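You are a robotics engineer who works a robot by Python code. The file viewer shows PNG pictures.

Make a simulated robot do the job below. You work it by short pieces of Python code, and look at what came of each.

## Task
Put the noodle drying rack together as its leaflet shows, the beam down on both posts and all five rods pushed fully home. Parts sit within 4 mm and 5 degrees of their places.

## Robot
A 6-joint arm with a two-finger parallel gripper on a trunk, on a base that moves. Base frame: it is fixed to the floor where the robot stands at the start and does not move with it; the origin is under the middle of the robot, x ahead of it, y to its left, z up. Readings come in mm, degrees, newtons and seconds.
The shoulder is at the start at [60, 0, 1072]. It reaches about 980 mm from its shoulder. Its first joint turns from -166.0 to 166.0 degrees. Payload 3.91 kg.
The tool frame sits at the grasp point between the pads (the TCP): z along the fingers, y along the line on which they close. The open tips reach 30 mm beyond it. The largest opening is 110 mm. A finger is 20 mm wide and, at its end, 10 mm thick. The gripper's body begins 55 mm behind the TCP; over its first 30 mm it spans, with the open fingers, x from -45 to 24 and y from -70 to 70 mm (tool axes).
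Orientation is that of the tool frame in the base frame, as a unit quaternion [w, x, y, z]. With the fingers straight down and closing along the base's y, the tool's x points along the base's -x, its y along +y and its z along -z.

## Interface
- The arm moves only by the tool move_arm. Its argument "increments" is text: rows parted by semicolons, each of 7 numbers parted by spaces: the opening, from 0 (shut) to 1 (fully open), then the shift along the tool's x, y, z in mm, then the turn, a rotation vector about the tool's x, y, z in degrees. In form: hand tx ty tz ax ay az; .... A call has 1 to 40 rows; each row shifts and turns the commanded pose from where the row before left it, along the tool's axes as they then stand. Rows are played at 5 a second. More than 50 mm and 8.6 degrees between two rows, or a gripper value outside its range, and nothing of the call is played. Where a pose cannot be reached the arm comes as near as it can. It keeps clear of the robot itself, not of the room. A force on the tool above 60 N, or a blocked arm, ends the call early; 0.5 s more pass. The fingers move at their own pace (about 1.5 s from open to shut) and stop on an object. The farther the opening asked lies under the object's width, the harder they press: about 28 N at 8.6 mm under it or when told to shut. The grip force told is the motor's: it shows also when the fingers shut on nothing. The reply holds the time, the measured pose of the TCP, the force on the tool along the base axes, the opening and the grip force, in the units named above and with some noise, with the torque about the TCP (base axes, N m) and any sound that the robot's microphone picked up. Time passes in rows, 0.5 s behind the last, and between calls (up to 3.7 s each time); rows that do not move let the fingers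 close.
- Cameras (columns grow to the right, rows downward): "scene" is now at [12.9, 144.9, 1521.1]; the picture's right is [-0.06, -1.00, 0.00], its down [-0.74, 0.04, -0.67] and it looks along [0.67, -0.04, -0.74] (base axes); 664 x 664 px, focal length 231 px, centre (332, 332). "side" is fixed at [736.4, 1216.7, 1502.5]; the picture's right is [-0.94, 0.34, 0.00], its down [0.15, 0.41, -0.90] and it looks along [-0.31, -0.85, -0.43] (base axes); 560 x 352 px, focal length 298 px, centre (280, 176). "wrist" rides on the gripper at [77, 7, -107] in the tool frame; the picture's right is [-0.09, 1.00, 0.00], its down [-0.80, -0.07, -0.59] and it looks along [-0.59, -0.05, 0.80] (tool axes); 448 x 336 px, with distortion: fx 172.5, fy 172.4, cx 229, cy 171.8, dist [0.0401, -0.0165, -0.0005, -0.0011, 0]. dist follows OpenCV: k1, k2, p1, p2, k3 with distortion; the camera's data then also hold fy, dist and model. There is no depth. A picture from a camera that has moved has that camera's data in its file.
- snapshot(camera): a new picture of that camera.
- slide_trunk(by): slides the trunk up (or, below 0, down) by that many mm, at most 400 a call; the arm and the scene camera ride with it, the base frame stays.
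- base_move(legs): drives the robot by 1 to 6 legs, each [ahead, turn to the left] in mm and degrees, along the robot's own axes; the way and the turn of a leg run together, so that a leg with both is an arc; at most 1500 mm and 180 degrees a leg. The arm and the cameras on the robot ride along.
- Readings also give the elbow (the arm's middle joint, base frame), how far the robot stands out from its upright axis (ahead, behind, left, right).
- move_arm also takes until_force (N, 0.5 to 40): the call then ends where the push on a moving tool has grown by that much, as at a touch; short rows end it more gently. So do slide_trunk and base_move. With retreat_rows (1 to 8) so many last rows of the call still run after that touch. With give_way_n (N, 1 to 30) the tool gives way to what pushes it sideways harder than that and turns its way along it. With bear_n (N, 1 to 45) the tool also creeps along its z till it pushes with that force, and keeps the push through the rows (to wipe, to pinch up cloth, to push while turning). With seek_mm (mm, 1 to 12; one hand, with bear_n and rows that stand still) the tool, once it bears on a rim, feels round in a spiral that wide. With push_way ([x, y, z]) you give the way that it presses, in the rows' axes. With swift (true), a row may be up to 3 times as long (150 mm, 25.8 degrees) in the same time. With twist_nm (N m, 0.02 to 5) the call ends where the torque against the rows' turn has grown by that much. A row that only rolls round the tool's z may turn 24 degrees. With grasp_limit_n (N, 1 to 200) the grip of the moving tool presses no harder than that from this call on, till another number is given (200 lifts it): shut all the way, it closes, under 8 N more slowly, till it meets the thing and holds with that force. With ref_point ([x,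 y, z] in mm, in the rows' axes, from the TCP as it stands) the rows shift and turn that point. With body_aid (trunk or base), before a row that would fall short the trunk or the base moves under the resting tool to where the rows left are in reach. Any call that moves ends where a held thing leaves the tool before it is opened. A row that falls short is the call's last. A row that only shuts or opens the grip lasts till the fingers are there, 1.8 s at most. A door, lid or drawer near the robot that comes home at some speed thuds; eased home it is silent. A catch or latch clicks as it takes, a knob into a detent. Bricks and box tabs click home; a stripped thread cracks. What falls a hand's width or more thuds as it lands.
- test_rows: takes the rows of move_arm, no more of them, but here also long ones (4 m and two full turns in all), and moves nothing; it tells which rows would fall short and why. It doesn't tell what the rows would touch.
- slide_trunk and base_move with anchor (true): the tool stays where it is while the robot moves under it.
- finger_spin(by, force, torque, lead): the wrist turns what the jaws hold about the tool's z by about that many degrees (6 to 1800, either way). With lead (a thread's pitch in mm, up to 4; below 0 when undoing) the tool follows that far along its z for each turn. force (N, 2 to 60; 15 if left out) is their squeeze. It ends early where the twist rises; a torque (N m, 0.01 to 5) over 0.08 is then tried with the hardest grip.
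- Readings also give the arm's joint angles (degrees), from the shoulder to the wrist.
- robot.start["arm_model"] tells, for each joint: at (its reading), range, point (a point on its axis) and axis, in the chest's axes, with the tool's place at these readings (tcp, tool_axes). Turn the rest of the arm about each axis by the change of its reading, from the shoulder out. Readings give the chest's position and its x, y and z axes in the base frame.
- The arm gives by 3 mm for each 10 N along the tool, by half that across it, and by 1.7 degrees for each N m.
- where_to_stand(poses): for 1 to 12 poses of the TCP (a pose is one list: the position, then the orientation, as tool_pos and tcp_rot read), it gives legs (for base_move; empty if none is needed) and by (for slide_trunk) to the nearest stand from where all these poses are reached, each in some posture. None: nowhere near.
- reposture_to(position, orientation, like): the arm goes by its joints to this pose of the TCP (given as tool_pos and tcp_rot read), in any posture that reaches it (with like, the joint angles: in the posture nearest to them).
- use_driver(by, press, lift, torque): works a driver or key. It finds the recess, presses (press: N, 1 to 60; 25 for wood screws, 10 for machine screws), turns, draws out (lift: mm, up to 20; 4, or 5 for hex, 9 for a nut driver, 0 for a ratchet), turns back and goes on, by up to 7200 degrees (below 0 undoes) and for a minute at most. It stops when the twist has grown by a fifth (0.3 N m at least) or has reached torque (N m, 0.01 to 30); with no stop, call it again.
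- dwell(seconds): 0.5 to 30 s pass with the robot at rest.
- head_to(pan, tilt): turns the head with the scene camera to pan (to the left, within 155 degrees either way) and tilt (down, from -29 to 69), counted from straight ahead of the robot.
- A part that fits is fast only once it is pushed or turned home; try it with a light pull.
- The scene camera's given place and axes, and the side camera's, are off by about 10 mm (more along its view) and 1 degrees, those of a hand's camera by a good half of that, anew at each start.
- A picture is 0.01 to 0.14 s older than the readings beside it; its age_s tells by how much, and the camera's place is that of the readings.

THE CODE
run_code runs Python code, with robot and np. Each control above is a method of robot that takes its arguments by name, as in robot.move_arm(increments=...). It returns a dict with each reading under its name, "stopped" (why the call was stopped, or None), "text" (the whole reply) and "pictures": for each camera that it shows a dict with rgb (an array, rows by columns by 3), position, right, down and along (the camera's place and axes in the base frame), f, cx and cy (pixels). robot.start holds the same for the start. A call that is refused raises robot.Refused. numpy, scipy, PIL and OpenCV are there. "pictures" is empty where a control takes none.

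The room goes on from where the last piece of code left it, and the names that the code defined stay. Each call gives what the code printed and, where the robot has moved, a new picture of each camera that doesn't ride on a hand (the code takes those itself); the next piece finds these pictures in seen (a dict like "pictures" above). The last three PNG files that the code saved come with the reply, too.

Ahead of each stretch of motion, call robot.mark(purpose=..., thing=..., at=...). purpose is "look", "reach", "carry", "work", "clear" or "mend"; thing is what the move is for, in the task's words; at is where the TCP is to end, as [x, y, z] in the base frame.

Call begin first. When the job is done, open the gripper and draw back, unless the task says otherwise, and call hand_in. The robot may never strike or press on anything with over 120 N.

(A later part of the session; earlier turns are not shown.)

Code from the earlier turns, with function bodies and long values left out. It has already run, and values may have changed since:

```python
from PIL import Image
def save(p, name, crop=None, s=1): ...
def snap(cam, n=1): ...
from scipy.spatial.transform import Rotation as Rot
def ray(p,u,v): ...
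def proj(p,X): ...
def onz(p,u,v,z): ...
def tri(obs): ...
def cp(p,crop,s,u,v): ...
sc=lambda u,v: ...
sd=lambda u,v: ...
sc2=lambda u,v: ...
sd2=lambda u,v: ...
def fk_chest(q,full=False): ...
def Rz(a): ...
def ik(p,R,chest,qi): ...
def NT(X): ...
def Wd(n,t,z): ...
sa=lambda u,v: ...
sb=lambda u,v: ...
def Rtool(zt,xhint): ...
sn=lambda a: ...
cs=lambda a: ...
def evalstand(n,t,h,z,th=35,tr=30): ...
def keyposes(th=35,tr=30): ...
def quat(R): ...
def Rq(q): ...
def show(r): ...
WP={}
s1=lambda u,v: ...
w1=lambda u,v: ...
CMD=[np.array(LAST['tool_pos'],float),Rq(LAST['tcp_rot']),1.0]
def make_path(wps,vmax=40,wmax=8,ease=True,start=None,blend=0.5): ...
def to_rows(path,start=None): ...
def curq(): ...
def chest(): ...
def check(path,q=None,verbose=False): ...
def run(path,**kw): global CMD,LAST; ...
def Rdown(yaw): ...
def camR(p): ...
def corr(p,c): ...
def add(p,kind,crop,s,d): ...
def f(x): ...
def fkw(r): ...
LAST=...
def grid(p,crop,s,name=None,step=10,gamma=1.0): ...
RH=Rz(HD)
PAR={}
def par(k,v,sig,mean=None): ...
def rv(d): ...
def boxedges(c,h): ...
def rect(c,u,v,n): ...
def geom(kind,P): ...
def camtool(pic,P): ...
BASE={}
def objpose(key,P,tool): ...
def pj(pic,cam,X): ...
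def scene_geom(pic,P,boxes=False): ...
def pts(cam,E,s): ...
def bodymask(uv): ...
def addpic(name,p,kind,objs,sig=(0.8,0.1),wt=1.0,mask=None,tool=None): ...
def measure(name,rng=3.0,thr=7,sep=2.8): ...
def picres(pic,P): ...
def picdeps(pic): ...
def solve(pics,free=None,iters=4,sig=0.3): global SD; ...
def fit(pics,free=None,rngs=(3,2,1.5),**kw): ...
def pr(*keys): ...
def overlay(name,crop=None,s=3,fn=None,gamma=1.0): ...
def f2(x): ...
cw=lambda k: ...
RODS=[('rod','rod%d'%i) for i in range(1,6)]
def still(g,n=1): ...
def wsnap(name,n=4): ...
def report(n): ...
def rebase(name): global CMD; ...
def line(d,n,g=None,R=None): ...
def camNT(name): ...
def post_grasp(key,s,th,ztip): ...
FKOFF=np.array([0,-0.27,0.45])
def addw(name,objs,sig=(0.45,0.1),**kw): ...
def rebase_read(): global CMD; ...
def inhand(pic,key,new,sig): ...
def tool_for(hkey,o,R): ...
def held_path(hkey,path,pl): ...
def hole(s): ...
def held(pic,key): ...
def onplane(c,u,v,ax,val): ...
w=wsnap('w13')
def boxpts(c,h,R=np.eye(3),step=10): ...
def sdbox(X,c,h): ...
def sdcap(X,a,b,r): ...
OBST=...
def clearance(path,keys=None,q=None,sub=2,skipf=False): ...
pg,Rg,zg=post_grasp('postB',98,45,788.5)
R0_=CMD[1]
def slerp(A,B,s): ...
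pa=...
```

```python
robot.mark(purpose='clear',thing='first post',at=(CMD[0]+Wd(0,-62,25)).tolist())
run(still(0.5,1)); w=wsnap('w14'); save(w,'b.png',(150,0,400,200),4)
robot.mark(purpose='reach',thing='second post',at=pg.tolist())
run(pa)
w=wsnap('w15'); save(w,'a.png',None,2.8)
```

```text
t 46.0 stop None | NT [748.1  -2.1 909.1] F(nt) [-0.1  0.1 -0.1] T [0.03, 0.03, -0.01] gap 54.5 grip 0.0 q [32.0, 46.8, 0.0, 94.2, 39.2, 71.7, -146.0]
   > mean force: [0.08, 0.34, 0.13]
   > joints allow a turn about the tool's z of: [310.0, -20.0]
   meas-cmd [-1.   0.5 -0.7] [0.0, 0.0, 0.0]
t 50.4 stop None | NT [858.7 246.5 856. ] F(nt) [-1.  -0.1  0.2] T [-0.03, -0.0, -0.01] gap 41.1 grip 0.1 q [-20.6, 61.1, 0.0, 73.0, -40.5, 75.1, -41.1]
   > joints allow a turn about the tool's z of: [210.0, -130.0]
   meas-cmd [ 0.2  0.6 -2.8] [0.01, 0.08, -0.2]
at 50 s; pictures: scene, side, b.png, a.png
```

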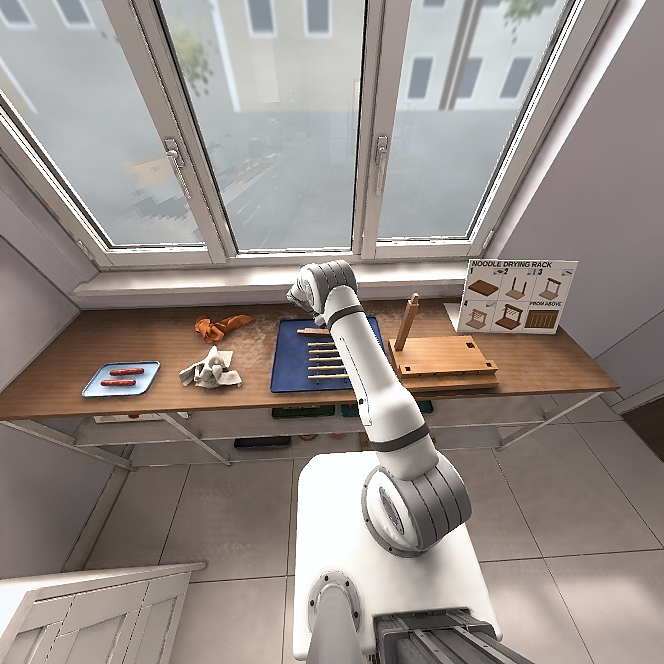

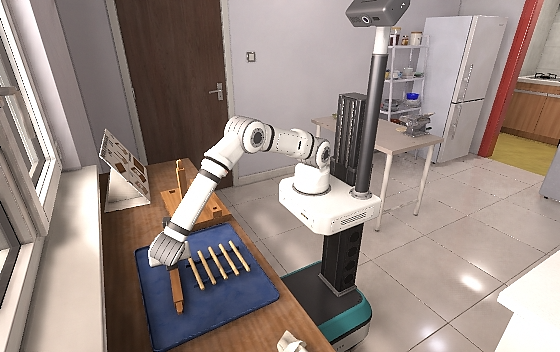

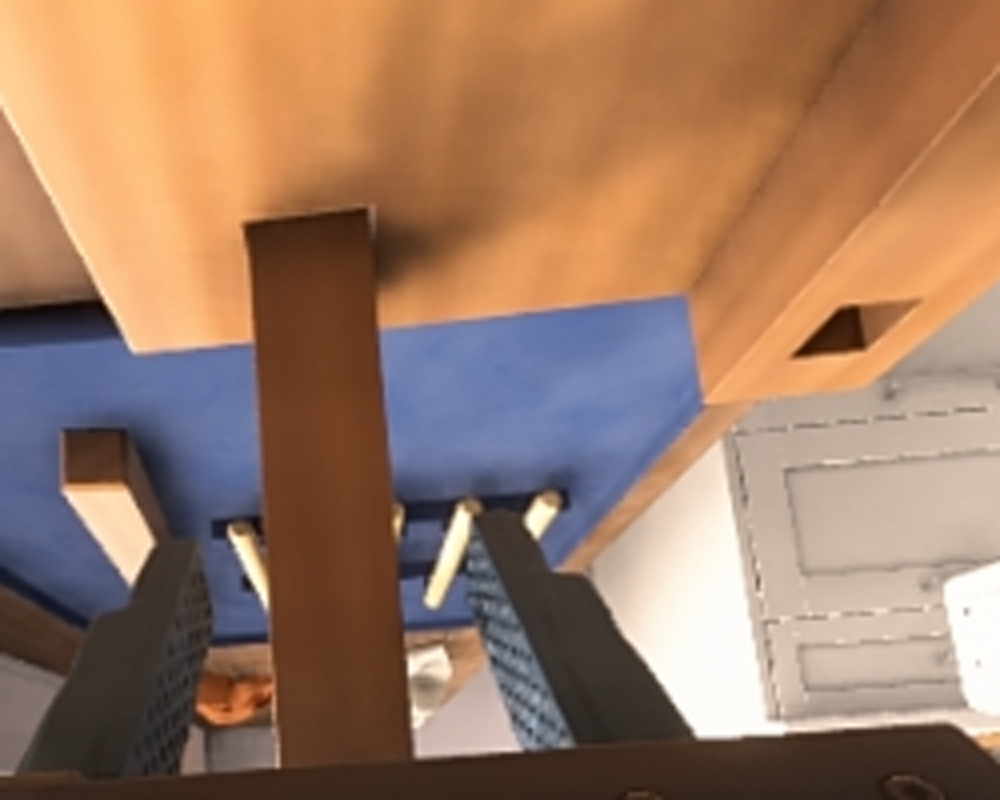

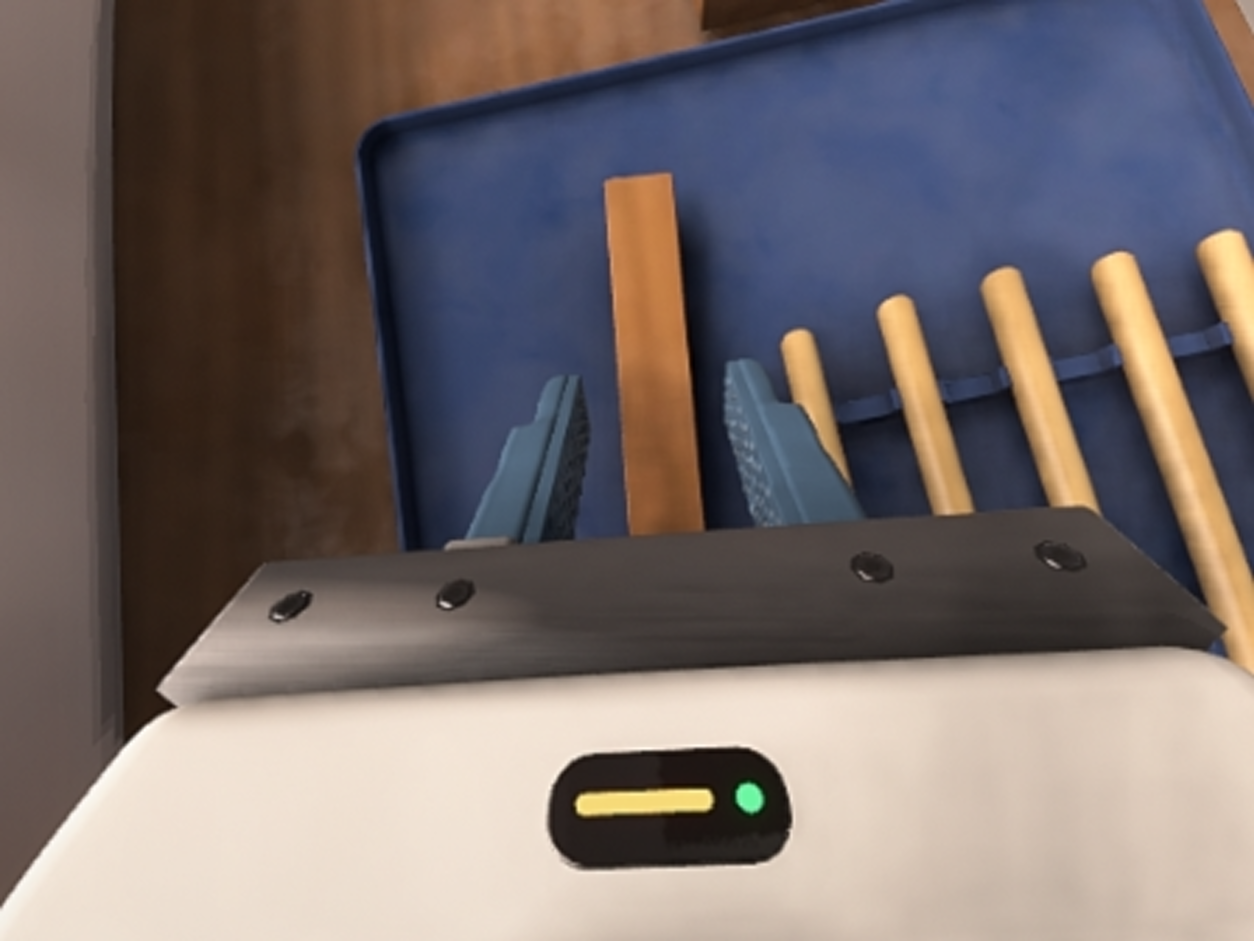

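```python
S6=snap('scene',4);D6=snap('side',4)
addw('w15',[('post','postB')]+RODS); fit(['w15'],free=['w15'],rngs=(3,2)); report('w15')
rebase('w15')
pa=make_path([(pg,Rg,0.33)],vmax=16); run(pa)
run(still(0,1))
w=wsnap('w16'); addw('w16',[('post','postB')]+RODS); fit(['w16'],free=['w16'],rngs=(3,2)); report('w16')
overlay('w16',(150,0,448,200),4,'a.png')
inhand('w16','postB','hB',[.6,.4,.6,.15,.15,.15])
```

```text
{'w15': (400, 0.15)}
w15 true [858.7 246.3 856.3] | camimpl [-0.1 -0.8  1. ] read [ 0.   0.2 -0.3] fk [0.1 0.7 0.4] cmd [-0.2 -0.4  2.5]
t 51.6 stop None | NT [857.7 245.  819. ] F(nt) [0.5 0.4 0.2] T [0.02, 0.03, -0.01] gap 36.5 grip 0.1 q [-20.5, 65.0, 0.0, 71.8, -41.1, 73.0, -39.4]
   > joints allow a turn about the tool's z of: [210.0, -130.0]
   meas-cmd [-0.8 -0.9  2.2] [-0.09, -0.07, 0.04]
t 52.3 stop None | NT [857.9 244.9 819.2] F(nt) [ 0.1 -0.9  1.2] T [-0.05, 0.01, 0.0] gap 25.6 grip 27.6 q [-20.5, 64.9, 0.0, 72.0, -41.1, 72.7, -39.6]
   > mean force: [0.12, -0.32, 0.71]
   > joints allow a turn about the tool's z of: [210.0, -130.0]
   meas-cmd [-0.6 -1.1  2.4] [0.01, 0.06, 0.16]
{'w16': (366, 0.15)}
w16 true [858.4 245.2 818. ] | camimpl [-0.5 -1.1 -0.3] read [-0.5 -0.3  1.2] fk [-0.4  0.4 -0.3] cmd [ 0.1  0.7 -1.2]
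hB [68.1  0.3 96.6  0.   0.   0. ] [[0.001, -0.708, 0.707], [-1.0, -0.003, -0.002], [0.003, -0.707, -0.708]]
at 52 s; pictures: scene, side, a.png
```

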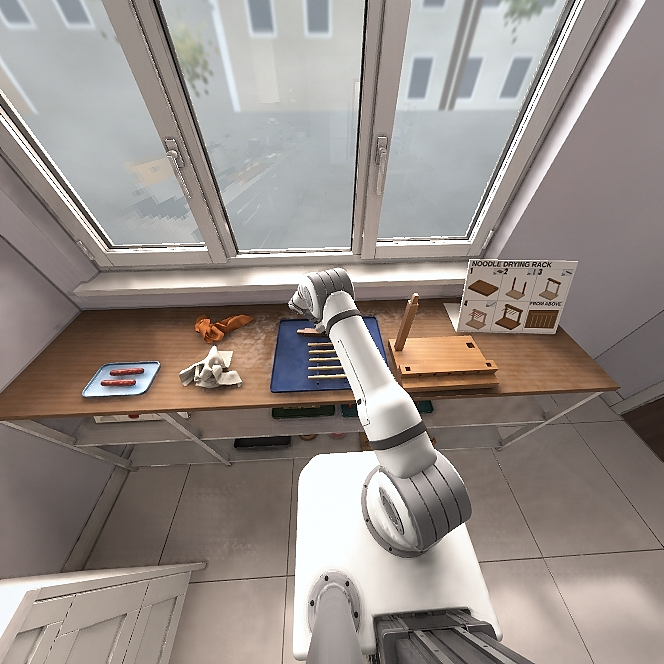

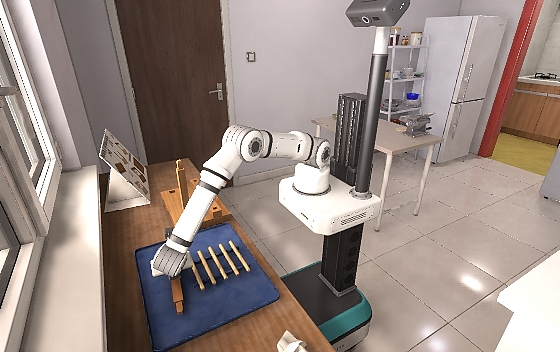

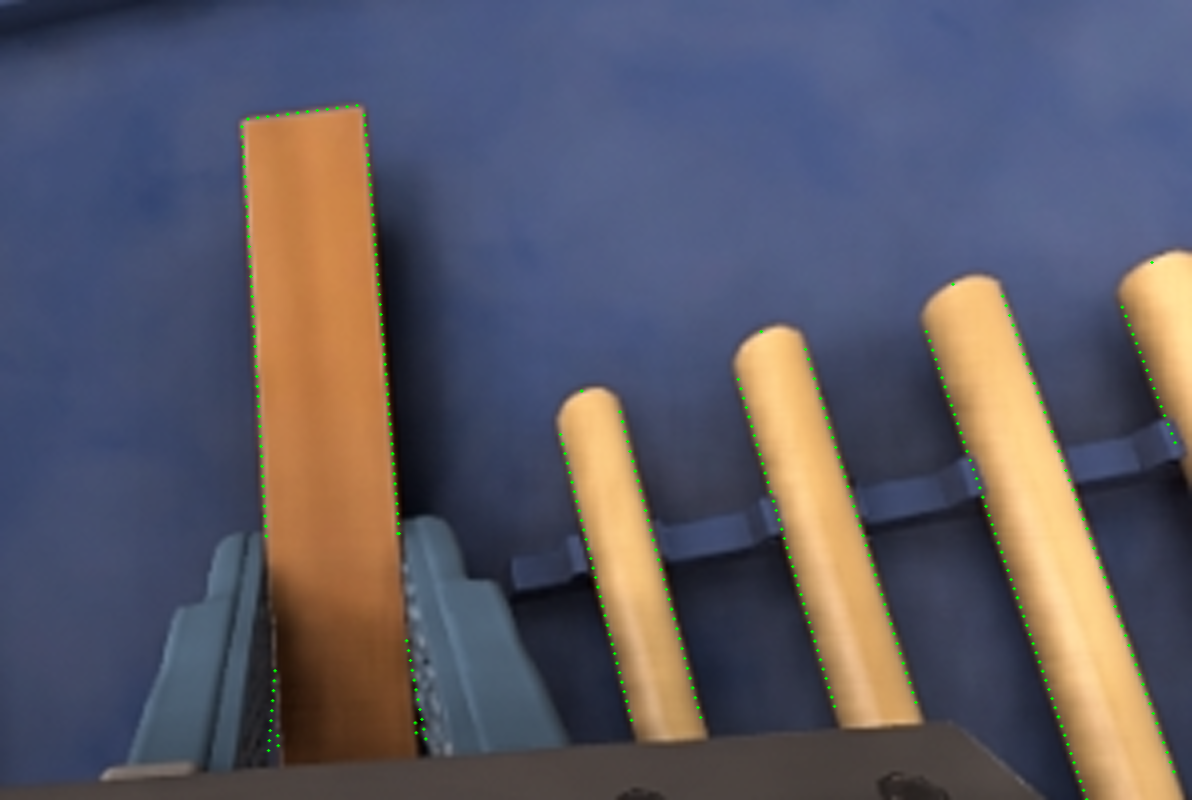

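```python
def held_clear(hkey,path,boxes,keys=None):
    v=PAR[hkey];Rl=rv(v[3:])@BASE[hkey][0];res={}
    for i,(p,R,g) in enumerate(path):
        o=NT(p+R@v[:3]);Ro=RH.T@R@Rl
        for k in(keys or OBST):
            d=min(sdbox((OBST[k]-o)@Ro,np.array(c),np.array(h)).min() for c,h in boxes)
            if k not in res or d<res[k][0]: res[k]=(round(float(d)),i+1)
    print('held',{k:v for k,v in res.items() if v[0]<70})
POSTB=[([0,145,0],[13,145,13])]
hR,RB=hole(-1);print(hR)
RR=RB@rv([0,0,-90])@rv([90,0,0])
ph,Rh=tool_for('hB',hR+[0,0,14],RR)
def Rpost(phi,psi): return tool_for('hB',hR,rv([0,0,psi])@rv([phi,0,0]))[1]
rebase('w16')
pa=make_path([(CMD[0]+Wd(-5,0,70),CMD[1],0),(Wd(655,150,975),Rpost(45,-5),0),(Wd(630,-90,1010),Rpost(82,-35),0),(ph+Wd(-15,0,50),Rh,0),(ph,Rh,0)],vmax=40,wmax=7.5)
check(pa);clearance(pa);held_clear('hB',pa,POSTB);print(held_path('hB',pa,[0,0,0]).T);print(robot.test_rows(increments=to_rows(pa))['text'])
```

```text
[ 748.3 -271.2  815.6]
rows 24 ikerr 0.0 max step [ 8.2  7.8 10.5 11.3  8.4 14.1] min [ -20.5   14.1   72.   -41.1   34.7 -129.4] max [ 54.2  64.9 127.1  80.   74.5 -39.6] end [  52.6   39.2  102.6   80.    34.7 -120.7]
clear {('postL', 'body'): (17, 11.5)}
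held {'board': (14, 24), 'postL': (50, 7), 'beam': (24, 10)}
[[ 842.5  839.2  819.1  788.5  757.9  727.7  700.4  676.9  658.4  645.2  637.6  634.8  635.   638.5  645.1  654.4  665.9  678.8  692.   705.1  718.1  732.5
   743.3  748.3]
 [ 129.7  129.2  121.9  111.2  102.1   94.2   84.    70.7   54.    34.    10.9  -14.5  -40.5  -66.9  -93.3 -119.4 -144.6 -168.8 -192.8 -217.1 -241.7 -266.4
  -271.2 -271.2]
 [ 814.9  845.1  866.3  867.1  867.6  868.9  870.5  872.3  874.3  876.3  878.3  880.2  882.5  884.8  886.6  887.5  887.3  886.   884.4  882.9  881.4  874.5
   846.3  829.6]]
every row is in reach
at 52 s; pictures: scene, side
```

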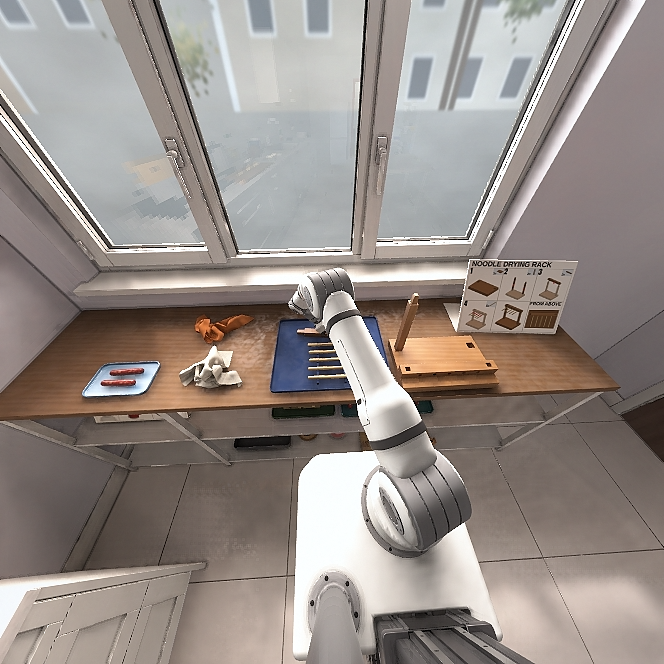

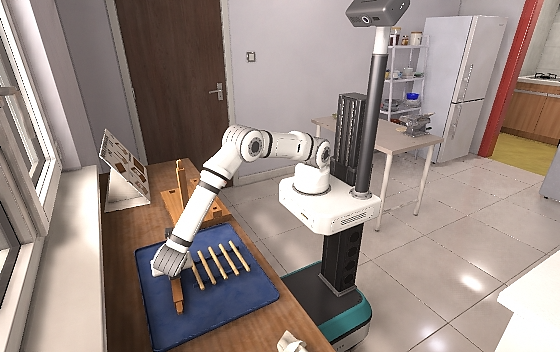

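```python
pa=make_path([(CMD[0]+Wd(-5,0,70),CMD[1],0),(Wd(625,165,990),Rpost(45,-5),0),(Wd(600,-90,1020),Rpost(82,-32),0),(ph+Wd(-15,0,55),Rh,0),(ph,Rh,0)],vmax=42,wmax=7.8)
check(pa);clearance(pa);held_clear('hB',pa,POSTB);tr=robot.test_rows(increments=to_rows(pa))['text'];print(tr)
if tr.startswith('every row'):
    robot.mark(purpose='carry',thing='second post',at=(ph-[0,0,39]).tolist())
    run(pa); w=wsnap('w17'); save(w,'a.png',None,2.8)
```

```text
rows 23 ikerr 0.0 max step [10.   8.2 11.1 12.3  8.4 16.1] min [ -20.5    9.2   72.   -41.1   34.7 -131.9] max [ 55.1  64.9 131.3  80.   74.5 -39.6] end [  52.6   39.2  102.6   80.    34.7 -120.7]
clear {}
held {'board': (14, 23), 'postL': (66, 6), 'beam': (38, 10)}
every row is in reach
t 57.3 stop None | NT [ 730.2 -269.2  947.5] F(nt) [ 0.3  0.  -1.1] T [-0.03, 0.02, 0.04] gap 25.6 grip 27.9 q [52.4, 38.9, 0.0, 102.7, 80.0, 34.5, -120.5]
   > joints allow a turn about the tool's z of: [290.0, -50.0]
   meas-cmd [2.1 1.8 1.4] [-0.03, -0.05, 0.03]
at 57 s; pictures: scene, side, a.png
```

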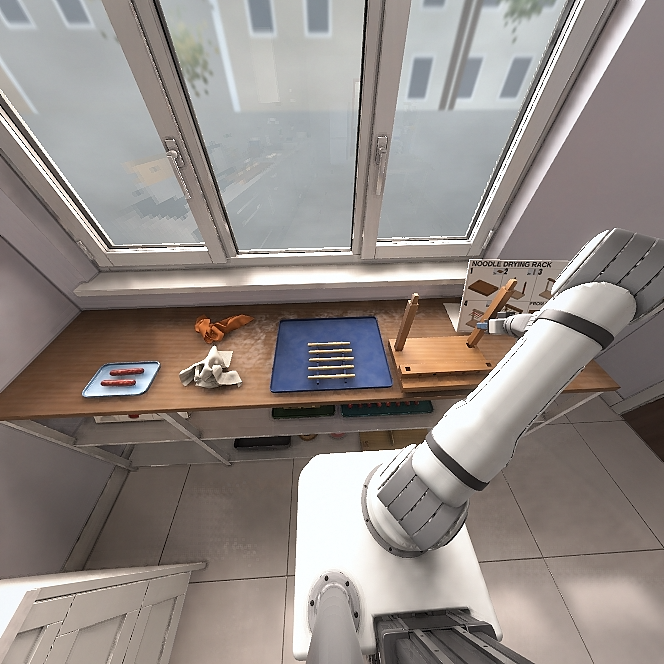

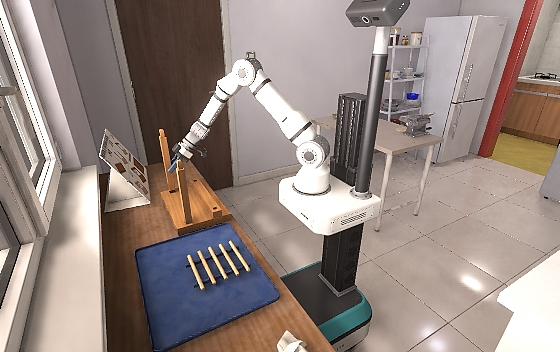

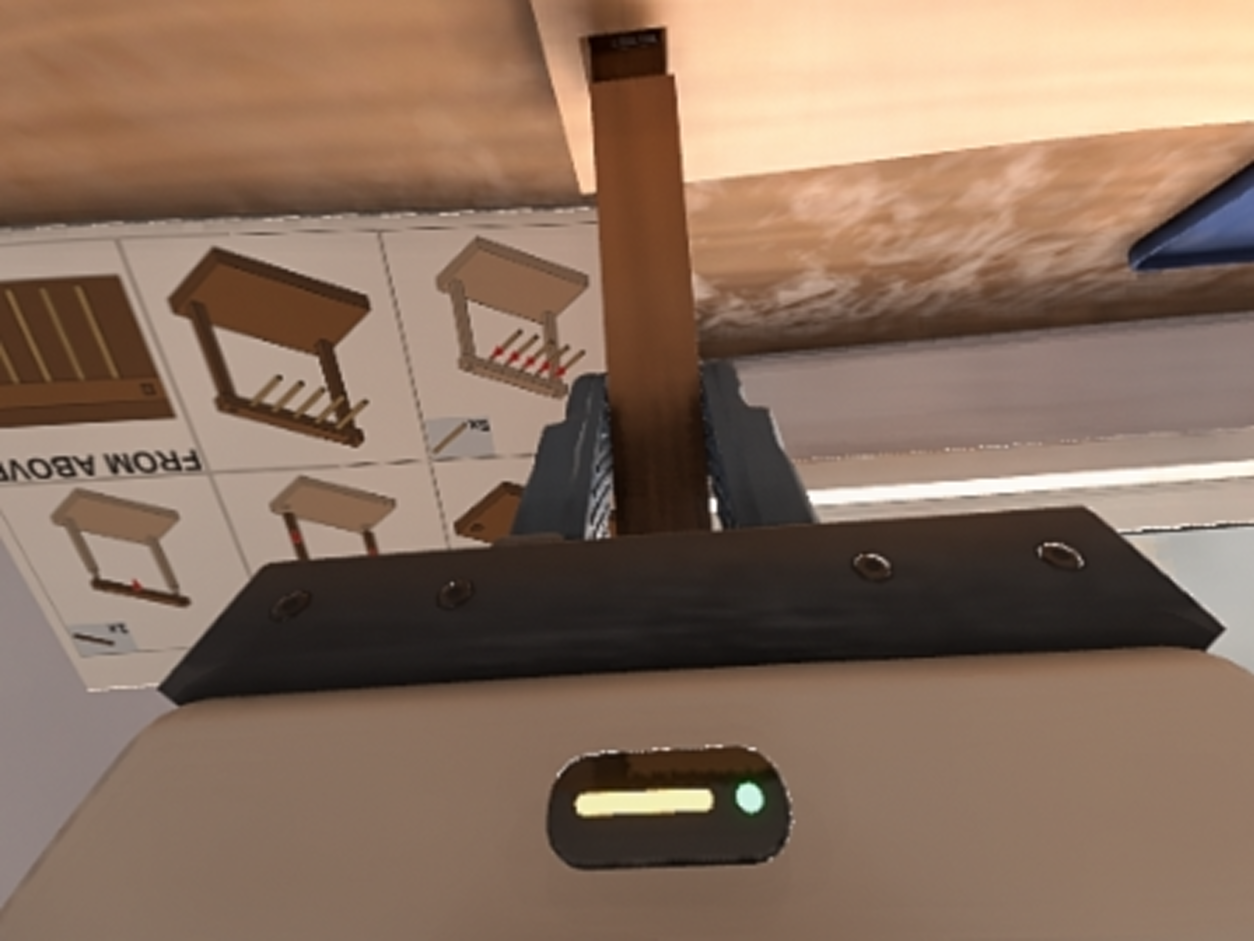

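```python
S7=snap('scene',4);D7=snap('side',4)
addw('w17',[('board','board'),('post','hB')]);addw('w16',[('post','hB')]+RODS)
fit(['w17'],free=['w17'],rngs=(3,2))
PL=['w1','w2','w3_3','w4','w7','w8','w9','w10','w15','w16','w17','S0','S4','D0']
fit(PL,rngs=(1.5,));pr('c_w','hB','board','d_board');report('w17')
o,R=held('w17','hB');hR,RB=hole(-1);RR=RB@rv([0,0,-90])@rv([90,0,0])
print('end-hole',o-hR,'rot err',np.round(np.degrees(Rot.from_matrix(R@RR.T).as_rotvec()),2).tolist())
A=np.hstack([overlay('w17',(185,0,255,75),9),grid(WP['w17'],(185,0,255,75),9)]);Image.fromarray(A).save('a.png')
Image.fromarray(grid(WP['w17'],(0,70,220,250),5.5,gamma=.8)[::-1,::-1]).save('b.png')
```

```text
{'w17': (245, 0.13)}
{'w1': (669, 0.15), 'w2': (542, 0.15), 'w3_3': (847, 0.09), 'w4': (848, 0.1), 'w7': (338, 0.12), 'w8': (399, 0.12), 'w9': (343, 0.13), 'w10': (434, 0.11), 'w15': (399, 0.1), 'w16': (365, 0.11), 'w17': (244, 0.11), 'S0': (258, 0.13), 'S4': (216, 0.15), 'D0': (288, 0.09)}
c_w      [-4.16, 5.76, 8.01, -0.04, -0.15, 0.35] +- [0.15, 0.37, 0.33, 0.07, 0.06, 0.04]
hB       [68.0, 0.3, 96.75, 0.0, 0.0, 0.02] +- [0.25, 0.12, 0.5, 0.12, 0.15, 0.12]
board    [689.27, -126.54, 816.05, -0.01, 0.01, -0.15] +- [0.36, 0.3, 0.4, 0.07, 0.08, 0.07]
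d_board  [219.82, 339.46, 30.0, 59.99, 144.75, 26.6] +- [0.35, 0.49, 1.0, 0.16, 0.22, 0.13]
w17 true [ 729.2 -269.5  947.8] | camimpl [-1.4  0.3 -1. ] read [ 1.   0.3 -0.3] fk [ 0.3 -0.1  0. ] cmd [-1.1 -1.5 -1.7]
end-hole [ 0.5  1.8 15.2] rot err [0.04, 0.11, -0.09]
at 57 s; pictures: a.png, b.png
```

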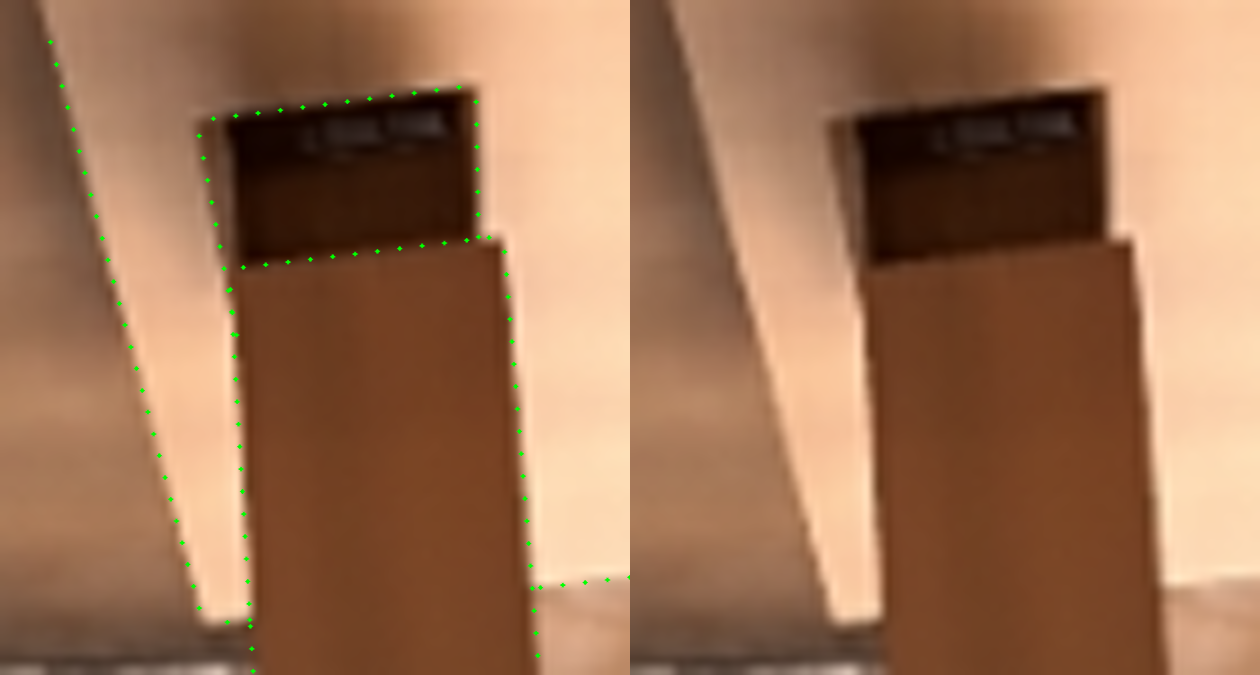

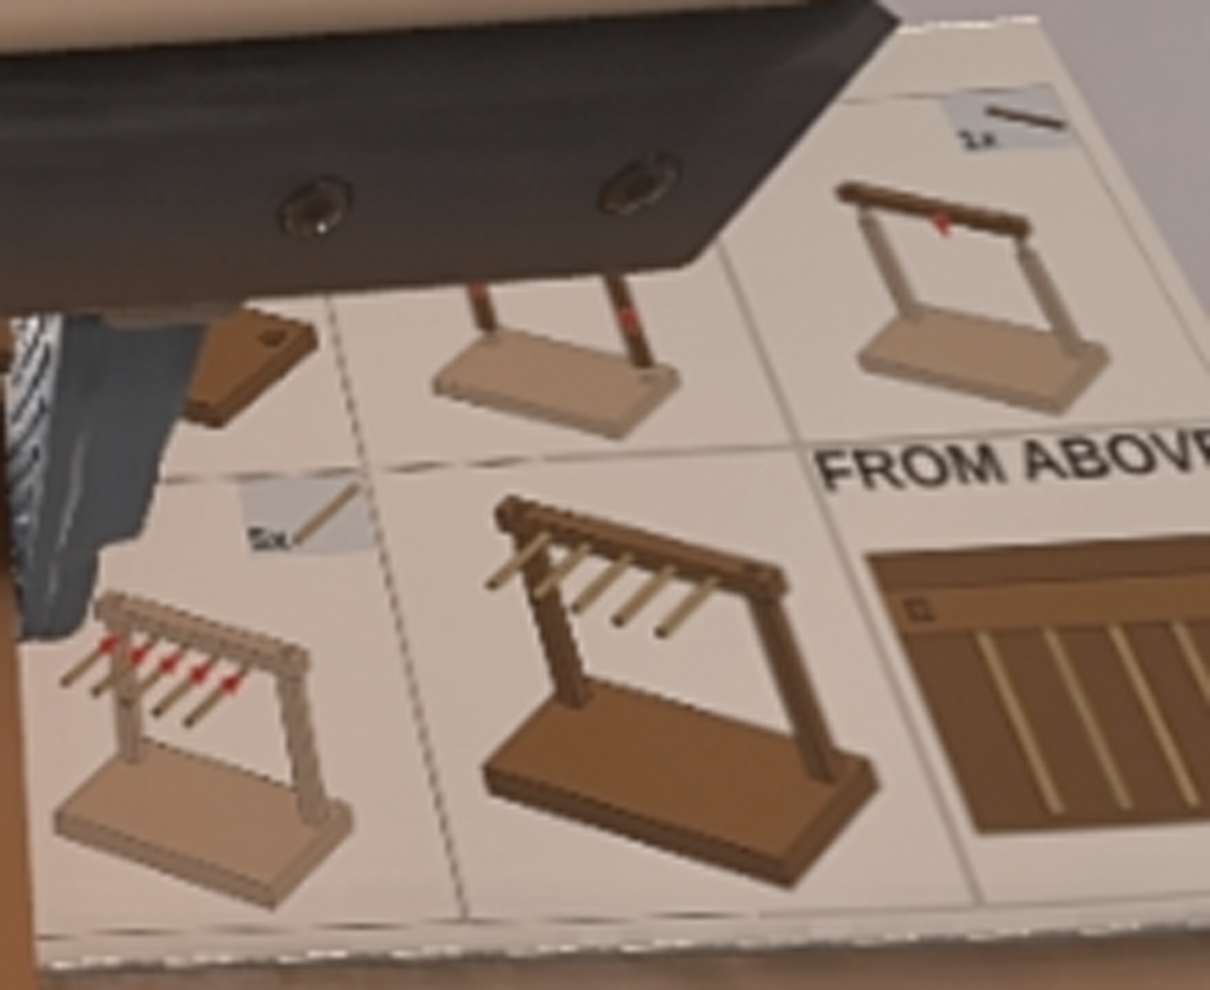

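```python
rebase('w17')
r=run(line(Wd(-0.5,-1.8,-11),2))
w=wsnap('w18');addw('w18',[('board','board'),('post','hB')]);fit(['w18'],free=['w18'],rngs=(3,2,1.5));report('w18')
o,R=held('w18','hB');print('end-hole',o-hR,'rot err',np.round(np.degrees(Rot.from_matrix(R@RR.T).as_rotvec()),2).tolist())
A=np.hstack([overlay('w18',(185,0,255,75),9),grid(WP['w18'],(185,0,255,75),9)]);Image.fromarray(A).save('a.png')
```

```text
t 58.1 stop None | NT [ 729.  -273.4  934.5] F(nt) [ 0.3 -0.4 -1.1] T [0.01, 0.04, -0.05] gap 25.6 grip 27.2 q [52.7, 40.4, 0.0, 102.3, 81.2, 34.6, -122.4]
   > joints allow a turn about the tool's z of: [290.0, -50.0]
   meas-cmd [ 0.3 -2.1 -2.3] [-0.04, -0.02, 0.02]
{'w18': (223, 0.11)}
w18 true [ 728.4 -272.9  935.5] | camimpl [-1.5  0.2 -0.8] read [ 0.6 -0.5 -1. ] fk [ 0.1  0.1 -0.2] cmd [0.3 1.5 1.3]
end-hole [-0.3 -1.6  3. ] rot err [0.01, 0.09, 0.05]
at 58 s; pictures: scene, side, a.png
```

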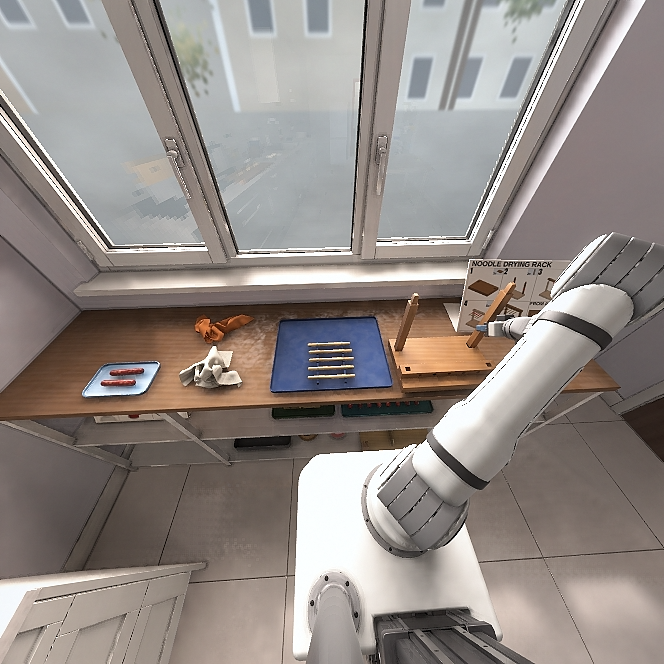

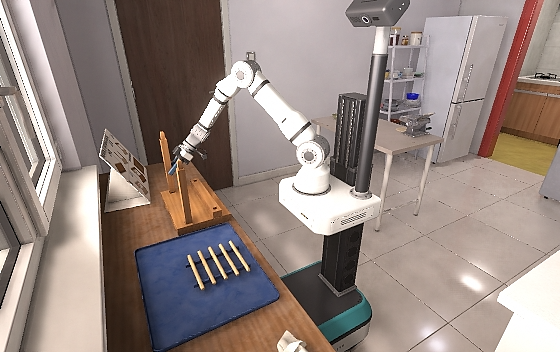

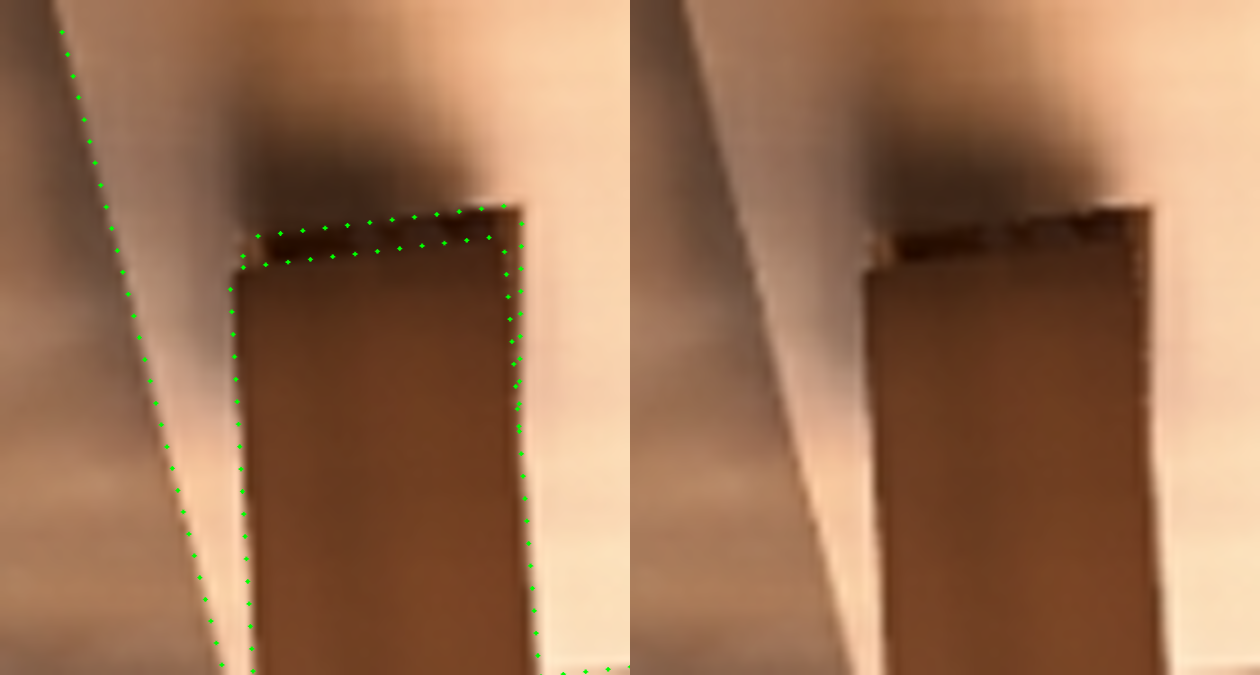

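```python
rebase('w18')
p0=CMD[0]+Wd(0.3,1.4,-0.7)
pa=[(p0,CMD[1],0)]+[(p0+[0,0,-z],CMD[1],0) for z in(1,3,5,8,12,16,20,24,27,30,32,34)]
r=run(pa,until_force=8)
w=wsnap('w19'); d=NT(w['fk'][0])-NT(WP['w18']['fk'][0]); print(d,'depth',-d[2]-3.0); save(w,'a.png',(150,0,400,140),5)
```

```text
t 61.2 stop stopped in row 13: the force on the tool changed by as much as was asked; the commanded pose now lies on the row's line, as far along as the tool got | NT [ 728.7 -272.3  908. ] F(nt) [-0.   0.3  1.5] T [0.06, -0.03, 0.02] gap 25.6 grip 27.7 q [52.6, 43.3, 0.0, 102.4, 85.7, 34.3, -127.6]
   > joints allow a turn about the tool's z of: [300.0, -40.0]
   > stopped in row 13: the force on the tool changed by as much as was asked; the commanded pose now lies on the row's line, as far along as the tool got
[  0.3   1.7 -27.5] depth 24.489081339753056
at 61 s; pictures: scene, side, a.png
```

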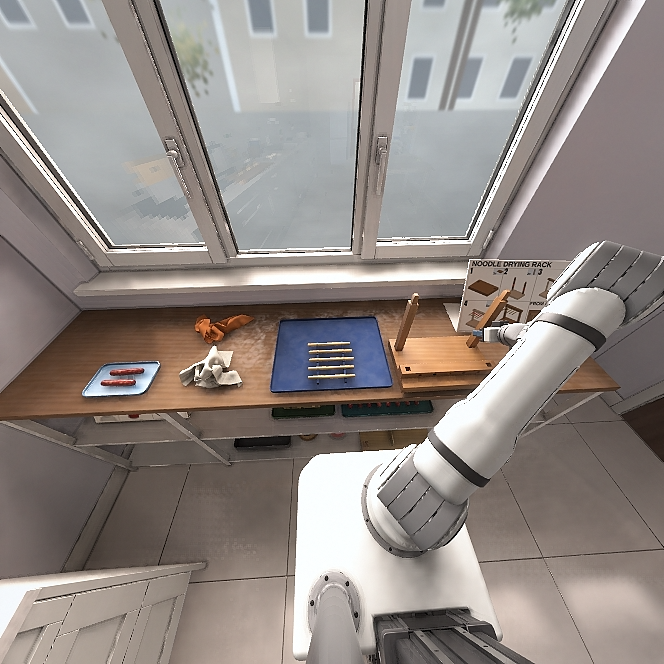

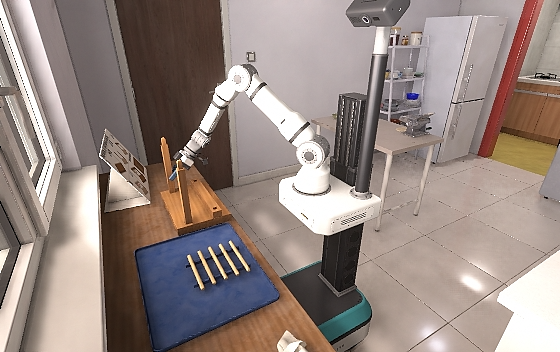

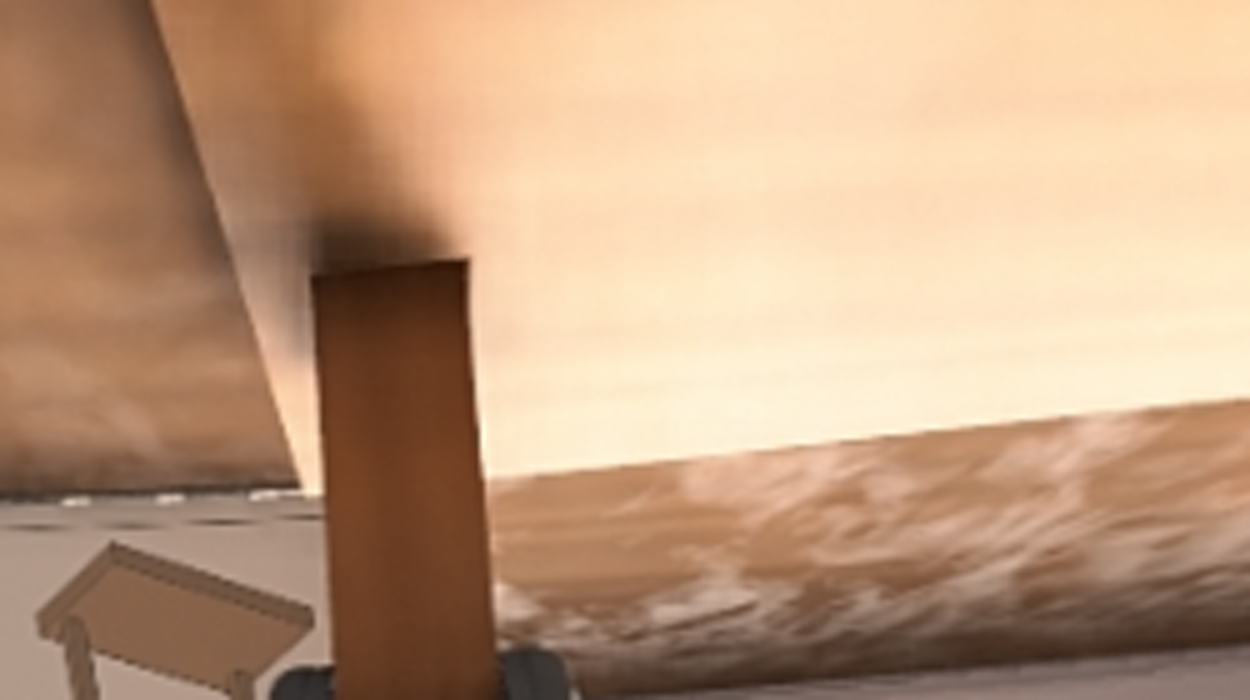

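```python
rebase_read()
robot.mark(purpose='clear',thing='second post',at=(CMD[0]+Wd(-60,0,25)).tolist())
run(still(0.52,1)); w=wsnap('w20')
OBST['postR']=boxpts([748.9,-271.3,935],np.array([13,13,145]))
R0_=CMD[1];Rb=Rdown(90-0.15)
pa=make_path([(CMD[0]+Wd(-70,0,30),R0_,0.52),(Wd(622,-205,945),slerp(R0_,Rb,0.6),0.56)],vmax=40)
q=check(pa);clearance(pa)
robot.mark(purpose='reach',thing='beam',at=Wd(636,-126,851).tolist())
run(pa);w=wsnap('w21'); save(w,'a.png',None,2.8)
```

```text
t 62.2 stop None | NT [ 728.9 -272.4  907.7] F(nt) [-0.2 -0.5  0.2] T [-0.02, 0.04, 0.02] gap 57.5 grip 0.1 q [52.6, 43.3, 0.0, 102.3, 85.7, 34.3, -127.6]
   > mean force: [0.09, 0.16, 0.37]
   > joints allow a turn about the tool's z of: [300.0, -40.0]
   meas-cmd [ 0.1 -0.8 -0.5] [0.0, 0.0, 0.0]
rows 11 ikerr 0.0 max step [2.5 2.9 3.1 7.2 1.6 1. ] min [  52.4   30.4  102.3   30.6   34.3 -131.9] max [  58.7   43.3  109.9   85.7   40.5 -127.6] end [  52.4   30.4  109.8   30.6   40.5 -131.9]
clear {('postR', 'fing'): (15, 0.5), ('postR', 'body'): (21, 0.5)}
t 64.9 stop None | NT [ 622.8 -206.4  943.8] F(nt) [-0.  -0.7  0. ] T [-0.01, 0.01, -0.01] gap 60.7 grip 0.0 q [52.4, 30.7, 0.0, 109.2, 30.3, 41.1, -131.6]
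   > joints allow a turn about the tool's z of: [300.0, -40.0]
   meas-cmd [ 0.8 -1.4 -1.2] [0.39, 0.15, 0.11]
at 65 s; pictures: scene, side, a.png
```

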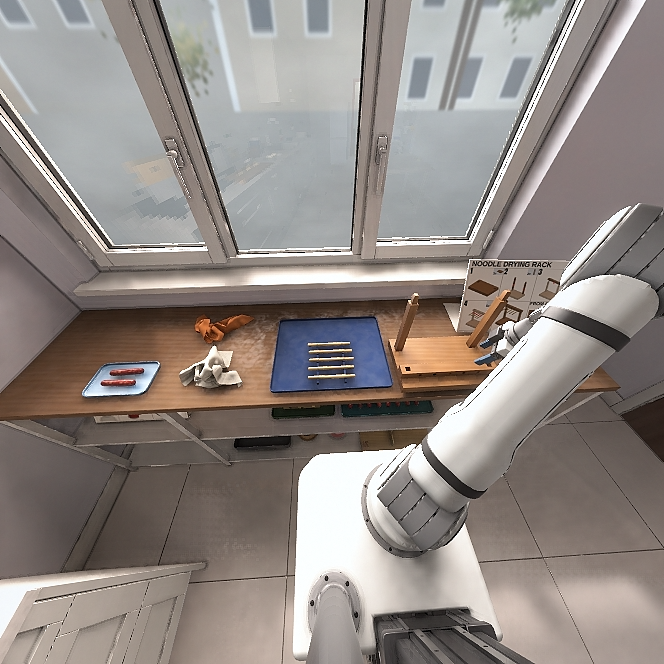

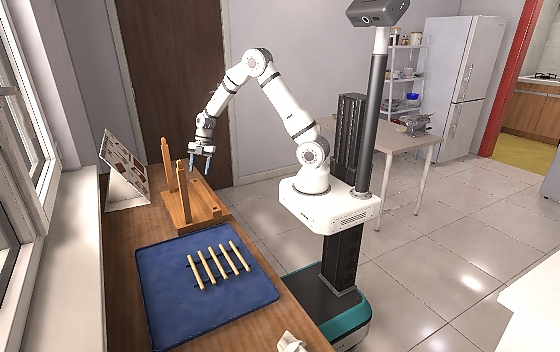

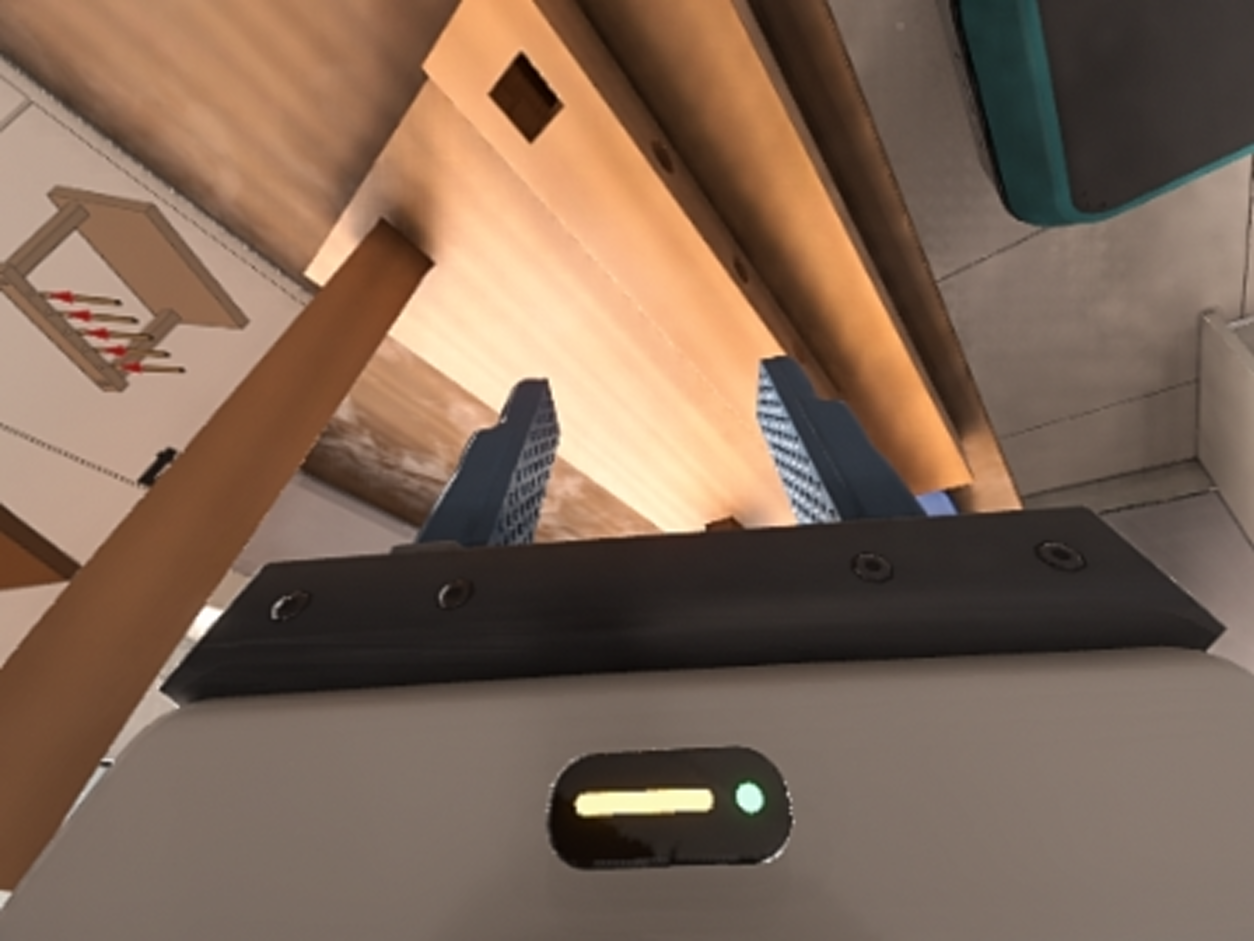

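```python
S8=snap('scene',4);D8=snap('side',4)
BASE['pL']=(rv([90,0,0]),'w');BASE['pR']=(rv([0,0,-90])@rv([90,0,0]),'w')
hL,_=hole(1);hR,_=hole(-1)
par('pL',np.r_[hL-[0,0,25],0,0,-.15],np.array([.7,.7,.5,1,1,1]));par('pR',np.r_[hR-[0,0,25],0,0,-.15],np.array([.7,.7,.5,1,1,1]))
addw('w14',[('board','board'),('beam','beam2'),('post','pL'),('post','postB')]+RODS)
addw('w20',[('board','board'),('post','pR')])
addw('w21',[('board','board'),('beam','beam2'),('post','pR'),('post','pL')])
addpic('S6',S6,'s',[('board','board'),('beam','beam2'),('post','pL')],sig=(1,.1),wt=0.6,mask=lambda uv,o:uv[:,0]<385+(uv[:,1]-345)*0.42)
addpic('D8',D8,'d',[('board','board'),('beam','beam2'),('post','pL'),('post','pR')]+RODS,sig=(.01,.001),wt=0.6)
fit(['w14','w20','w21'],free=['w14','w20','w21','pL','pR'],rngs=(3,2))
PL=['w1','w2','w3_3','w4','w7','w9','w10','w14','w15','w17','w18','w20','w21','S0','S4','S6','D0','D8']
fit(PL,rngs=(2,1.5));pr('c_w','board','d_board','beam2','d_beam','pL','pR','d_post');report('w21')
for k in('pL','pR'):
    o,R=objpose(k,PAR,None);print(k,'tenon top',o+R@[0,288,0])
overlay('w21',(0,0,400,330),3,'a.png');overlay('D8',(150,125,240,240),9,'b.png');
c=camNT('w21');o,R=objpose('beam2',PAR,None)
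for u,v in[(663,156),(741,270)]:
    p=onplane(c,u/2.8,v/2.8,0,o[0]-19);print(R.T@(p-o))
save(WP['w21'],'c.png',(215,35,295,115),12)
```

```text
{'w14': (440, 0.14), 'w20': (272, 0.12), 'w21': (539, 0.13)}
{'w1': (663, 0.15), 'w2': (542, 0.15), 'w3_3': (843, 0.09), 'w4': (849, 0.11), 'w7': (337, 0.12), 'w9': (345, 0.14), 'w10': (423, 0.1), 'w14': (431, 0.13), 'w15': (396, 0.1), 'w17': (241, 0.1), 'w18': (220, 0.09), 'w20': (271, 0.11), 'w21': (544, 0.07), 'S0': (265, 0.14), 'S4': (199, 0.17), 'S6': (244, 0.14), 'D0': (285, 0.11), 'D8': (285, 0.11)}
c_w      [-4.07, 5.86, 7.81, -0.03, -0.17, 0.33] +- [0.13, 0.34, 0.29, 0.06, 0.05, 0.04]
board    [689.27, -126.67, 816.07, 0.03, 0.02, -0.11] +- [0.24, 0.19, 0.3, 0.05, 0.07, 0.05]
d_board  [219.69, 339.72, 30.0, 59.91, 144.86, 26.68] +- [0.29, 0.34, 1.0, 0.13, 0.16, 0.12]
beam2    [635.85, -126.16, 845.73, 0.01, 0.22, -0.11] +- [0.26, 0.24, 0.38, 0.08, 0.14, 0.08]
d_beam   [38.2, 340.3, 29.98, 145.22, 16.51] +- [0.1, 0.44, 0.6, 0.18, 0.09]
pL       [749.23, 18.65, 791.03, -0.02, -0.06, -0.41] +- [0.31, 0.55, 0.47, 0.26, 0.13, 0.82]
pR       [749.02, -271.86, 791.14, 0.04, -0.03, 0.11] +- [0.57, 0.31, 0.43, 0.08, 0.26, 0.94]
d_post   [25.8, 258.22, 16.01, 30.01] +- [0.05, 0.55, 0.83, 5.0]
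w21 true [ 622.9 -206.4  944.8] | camimpl [-0.8 -0.  -0.1] read [-0.2 -0.1 -1. ] fk [ 0.1  0.2 -0.2] cmd [-0.9  1.4  0.2]
pL tenon top [ 748.9   18.7 1079. ]
pR tenon top [ 748.9 -272.1 1079.1]
[ -18.7 -103.8  -16.5]
[-18.8 -51.5 -15.5]
at 65 s; pictures: a.png, b.png, c.png
```

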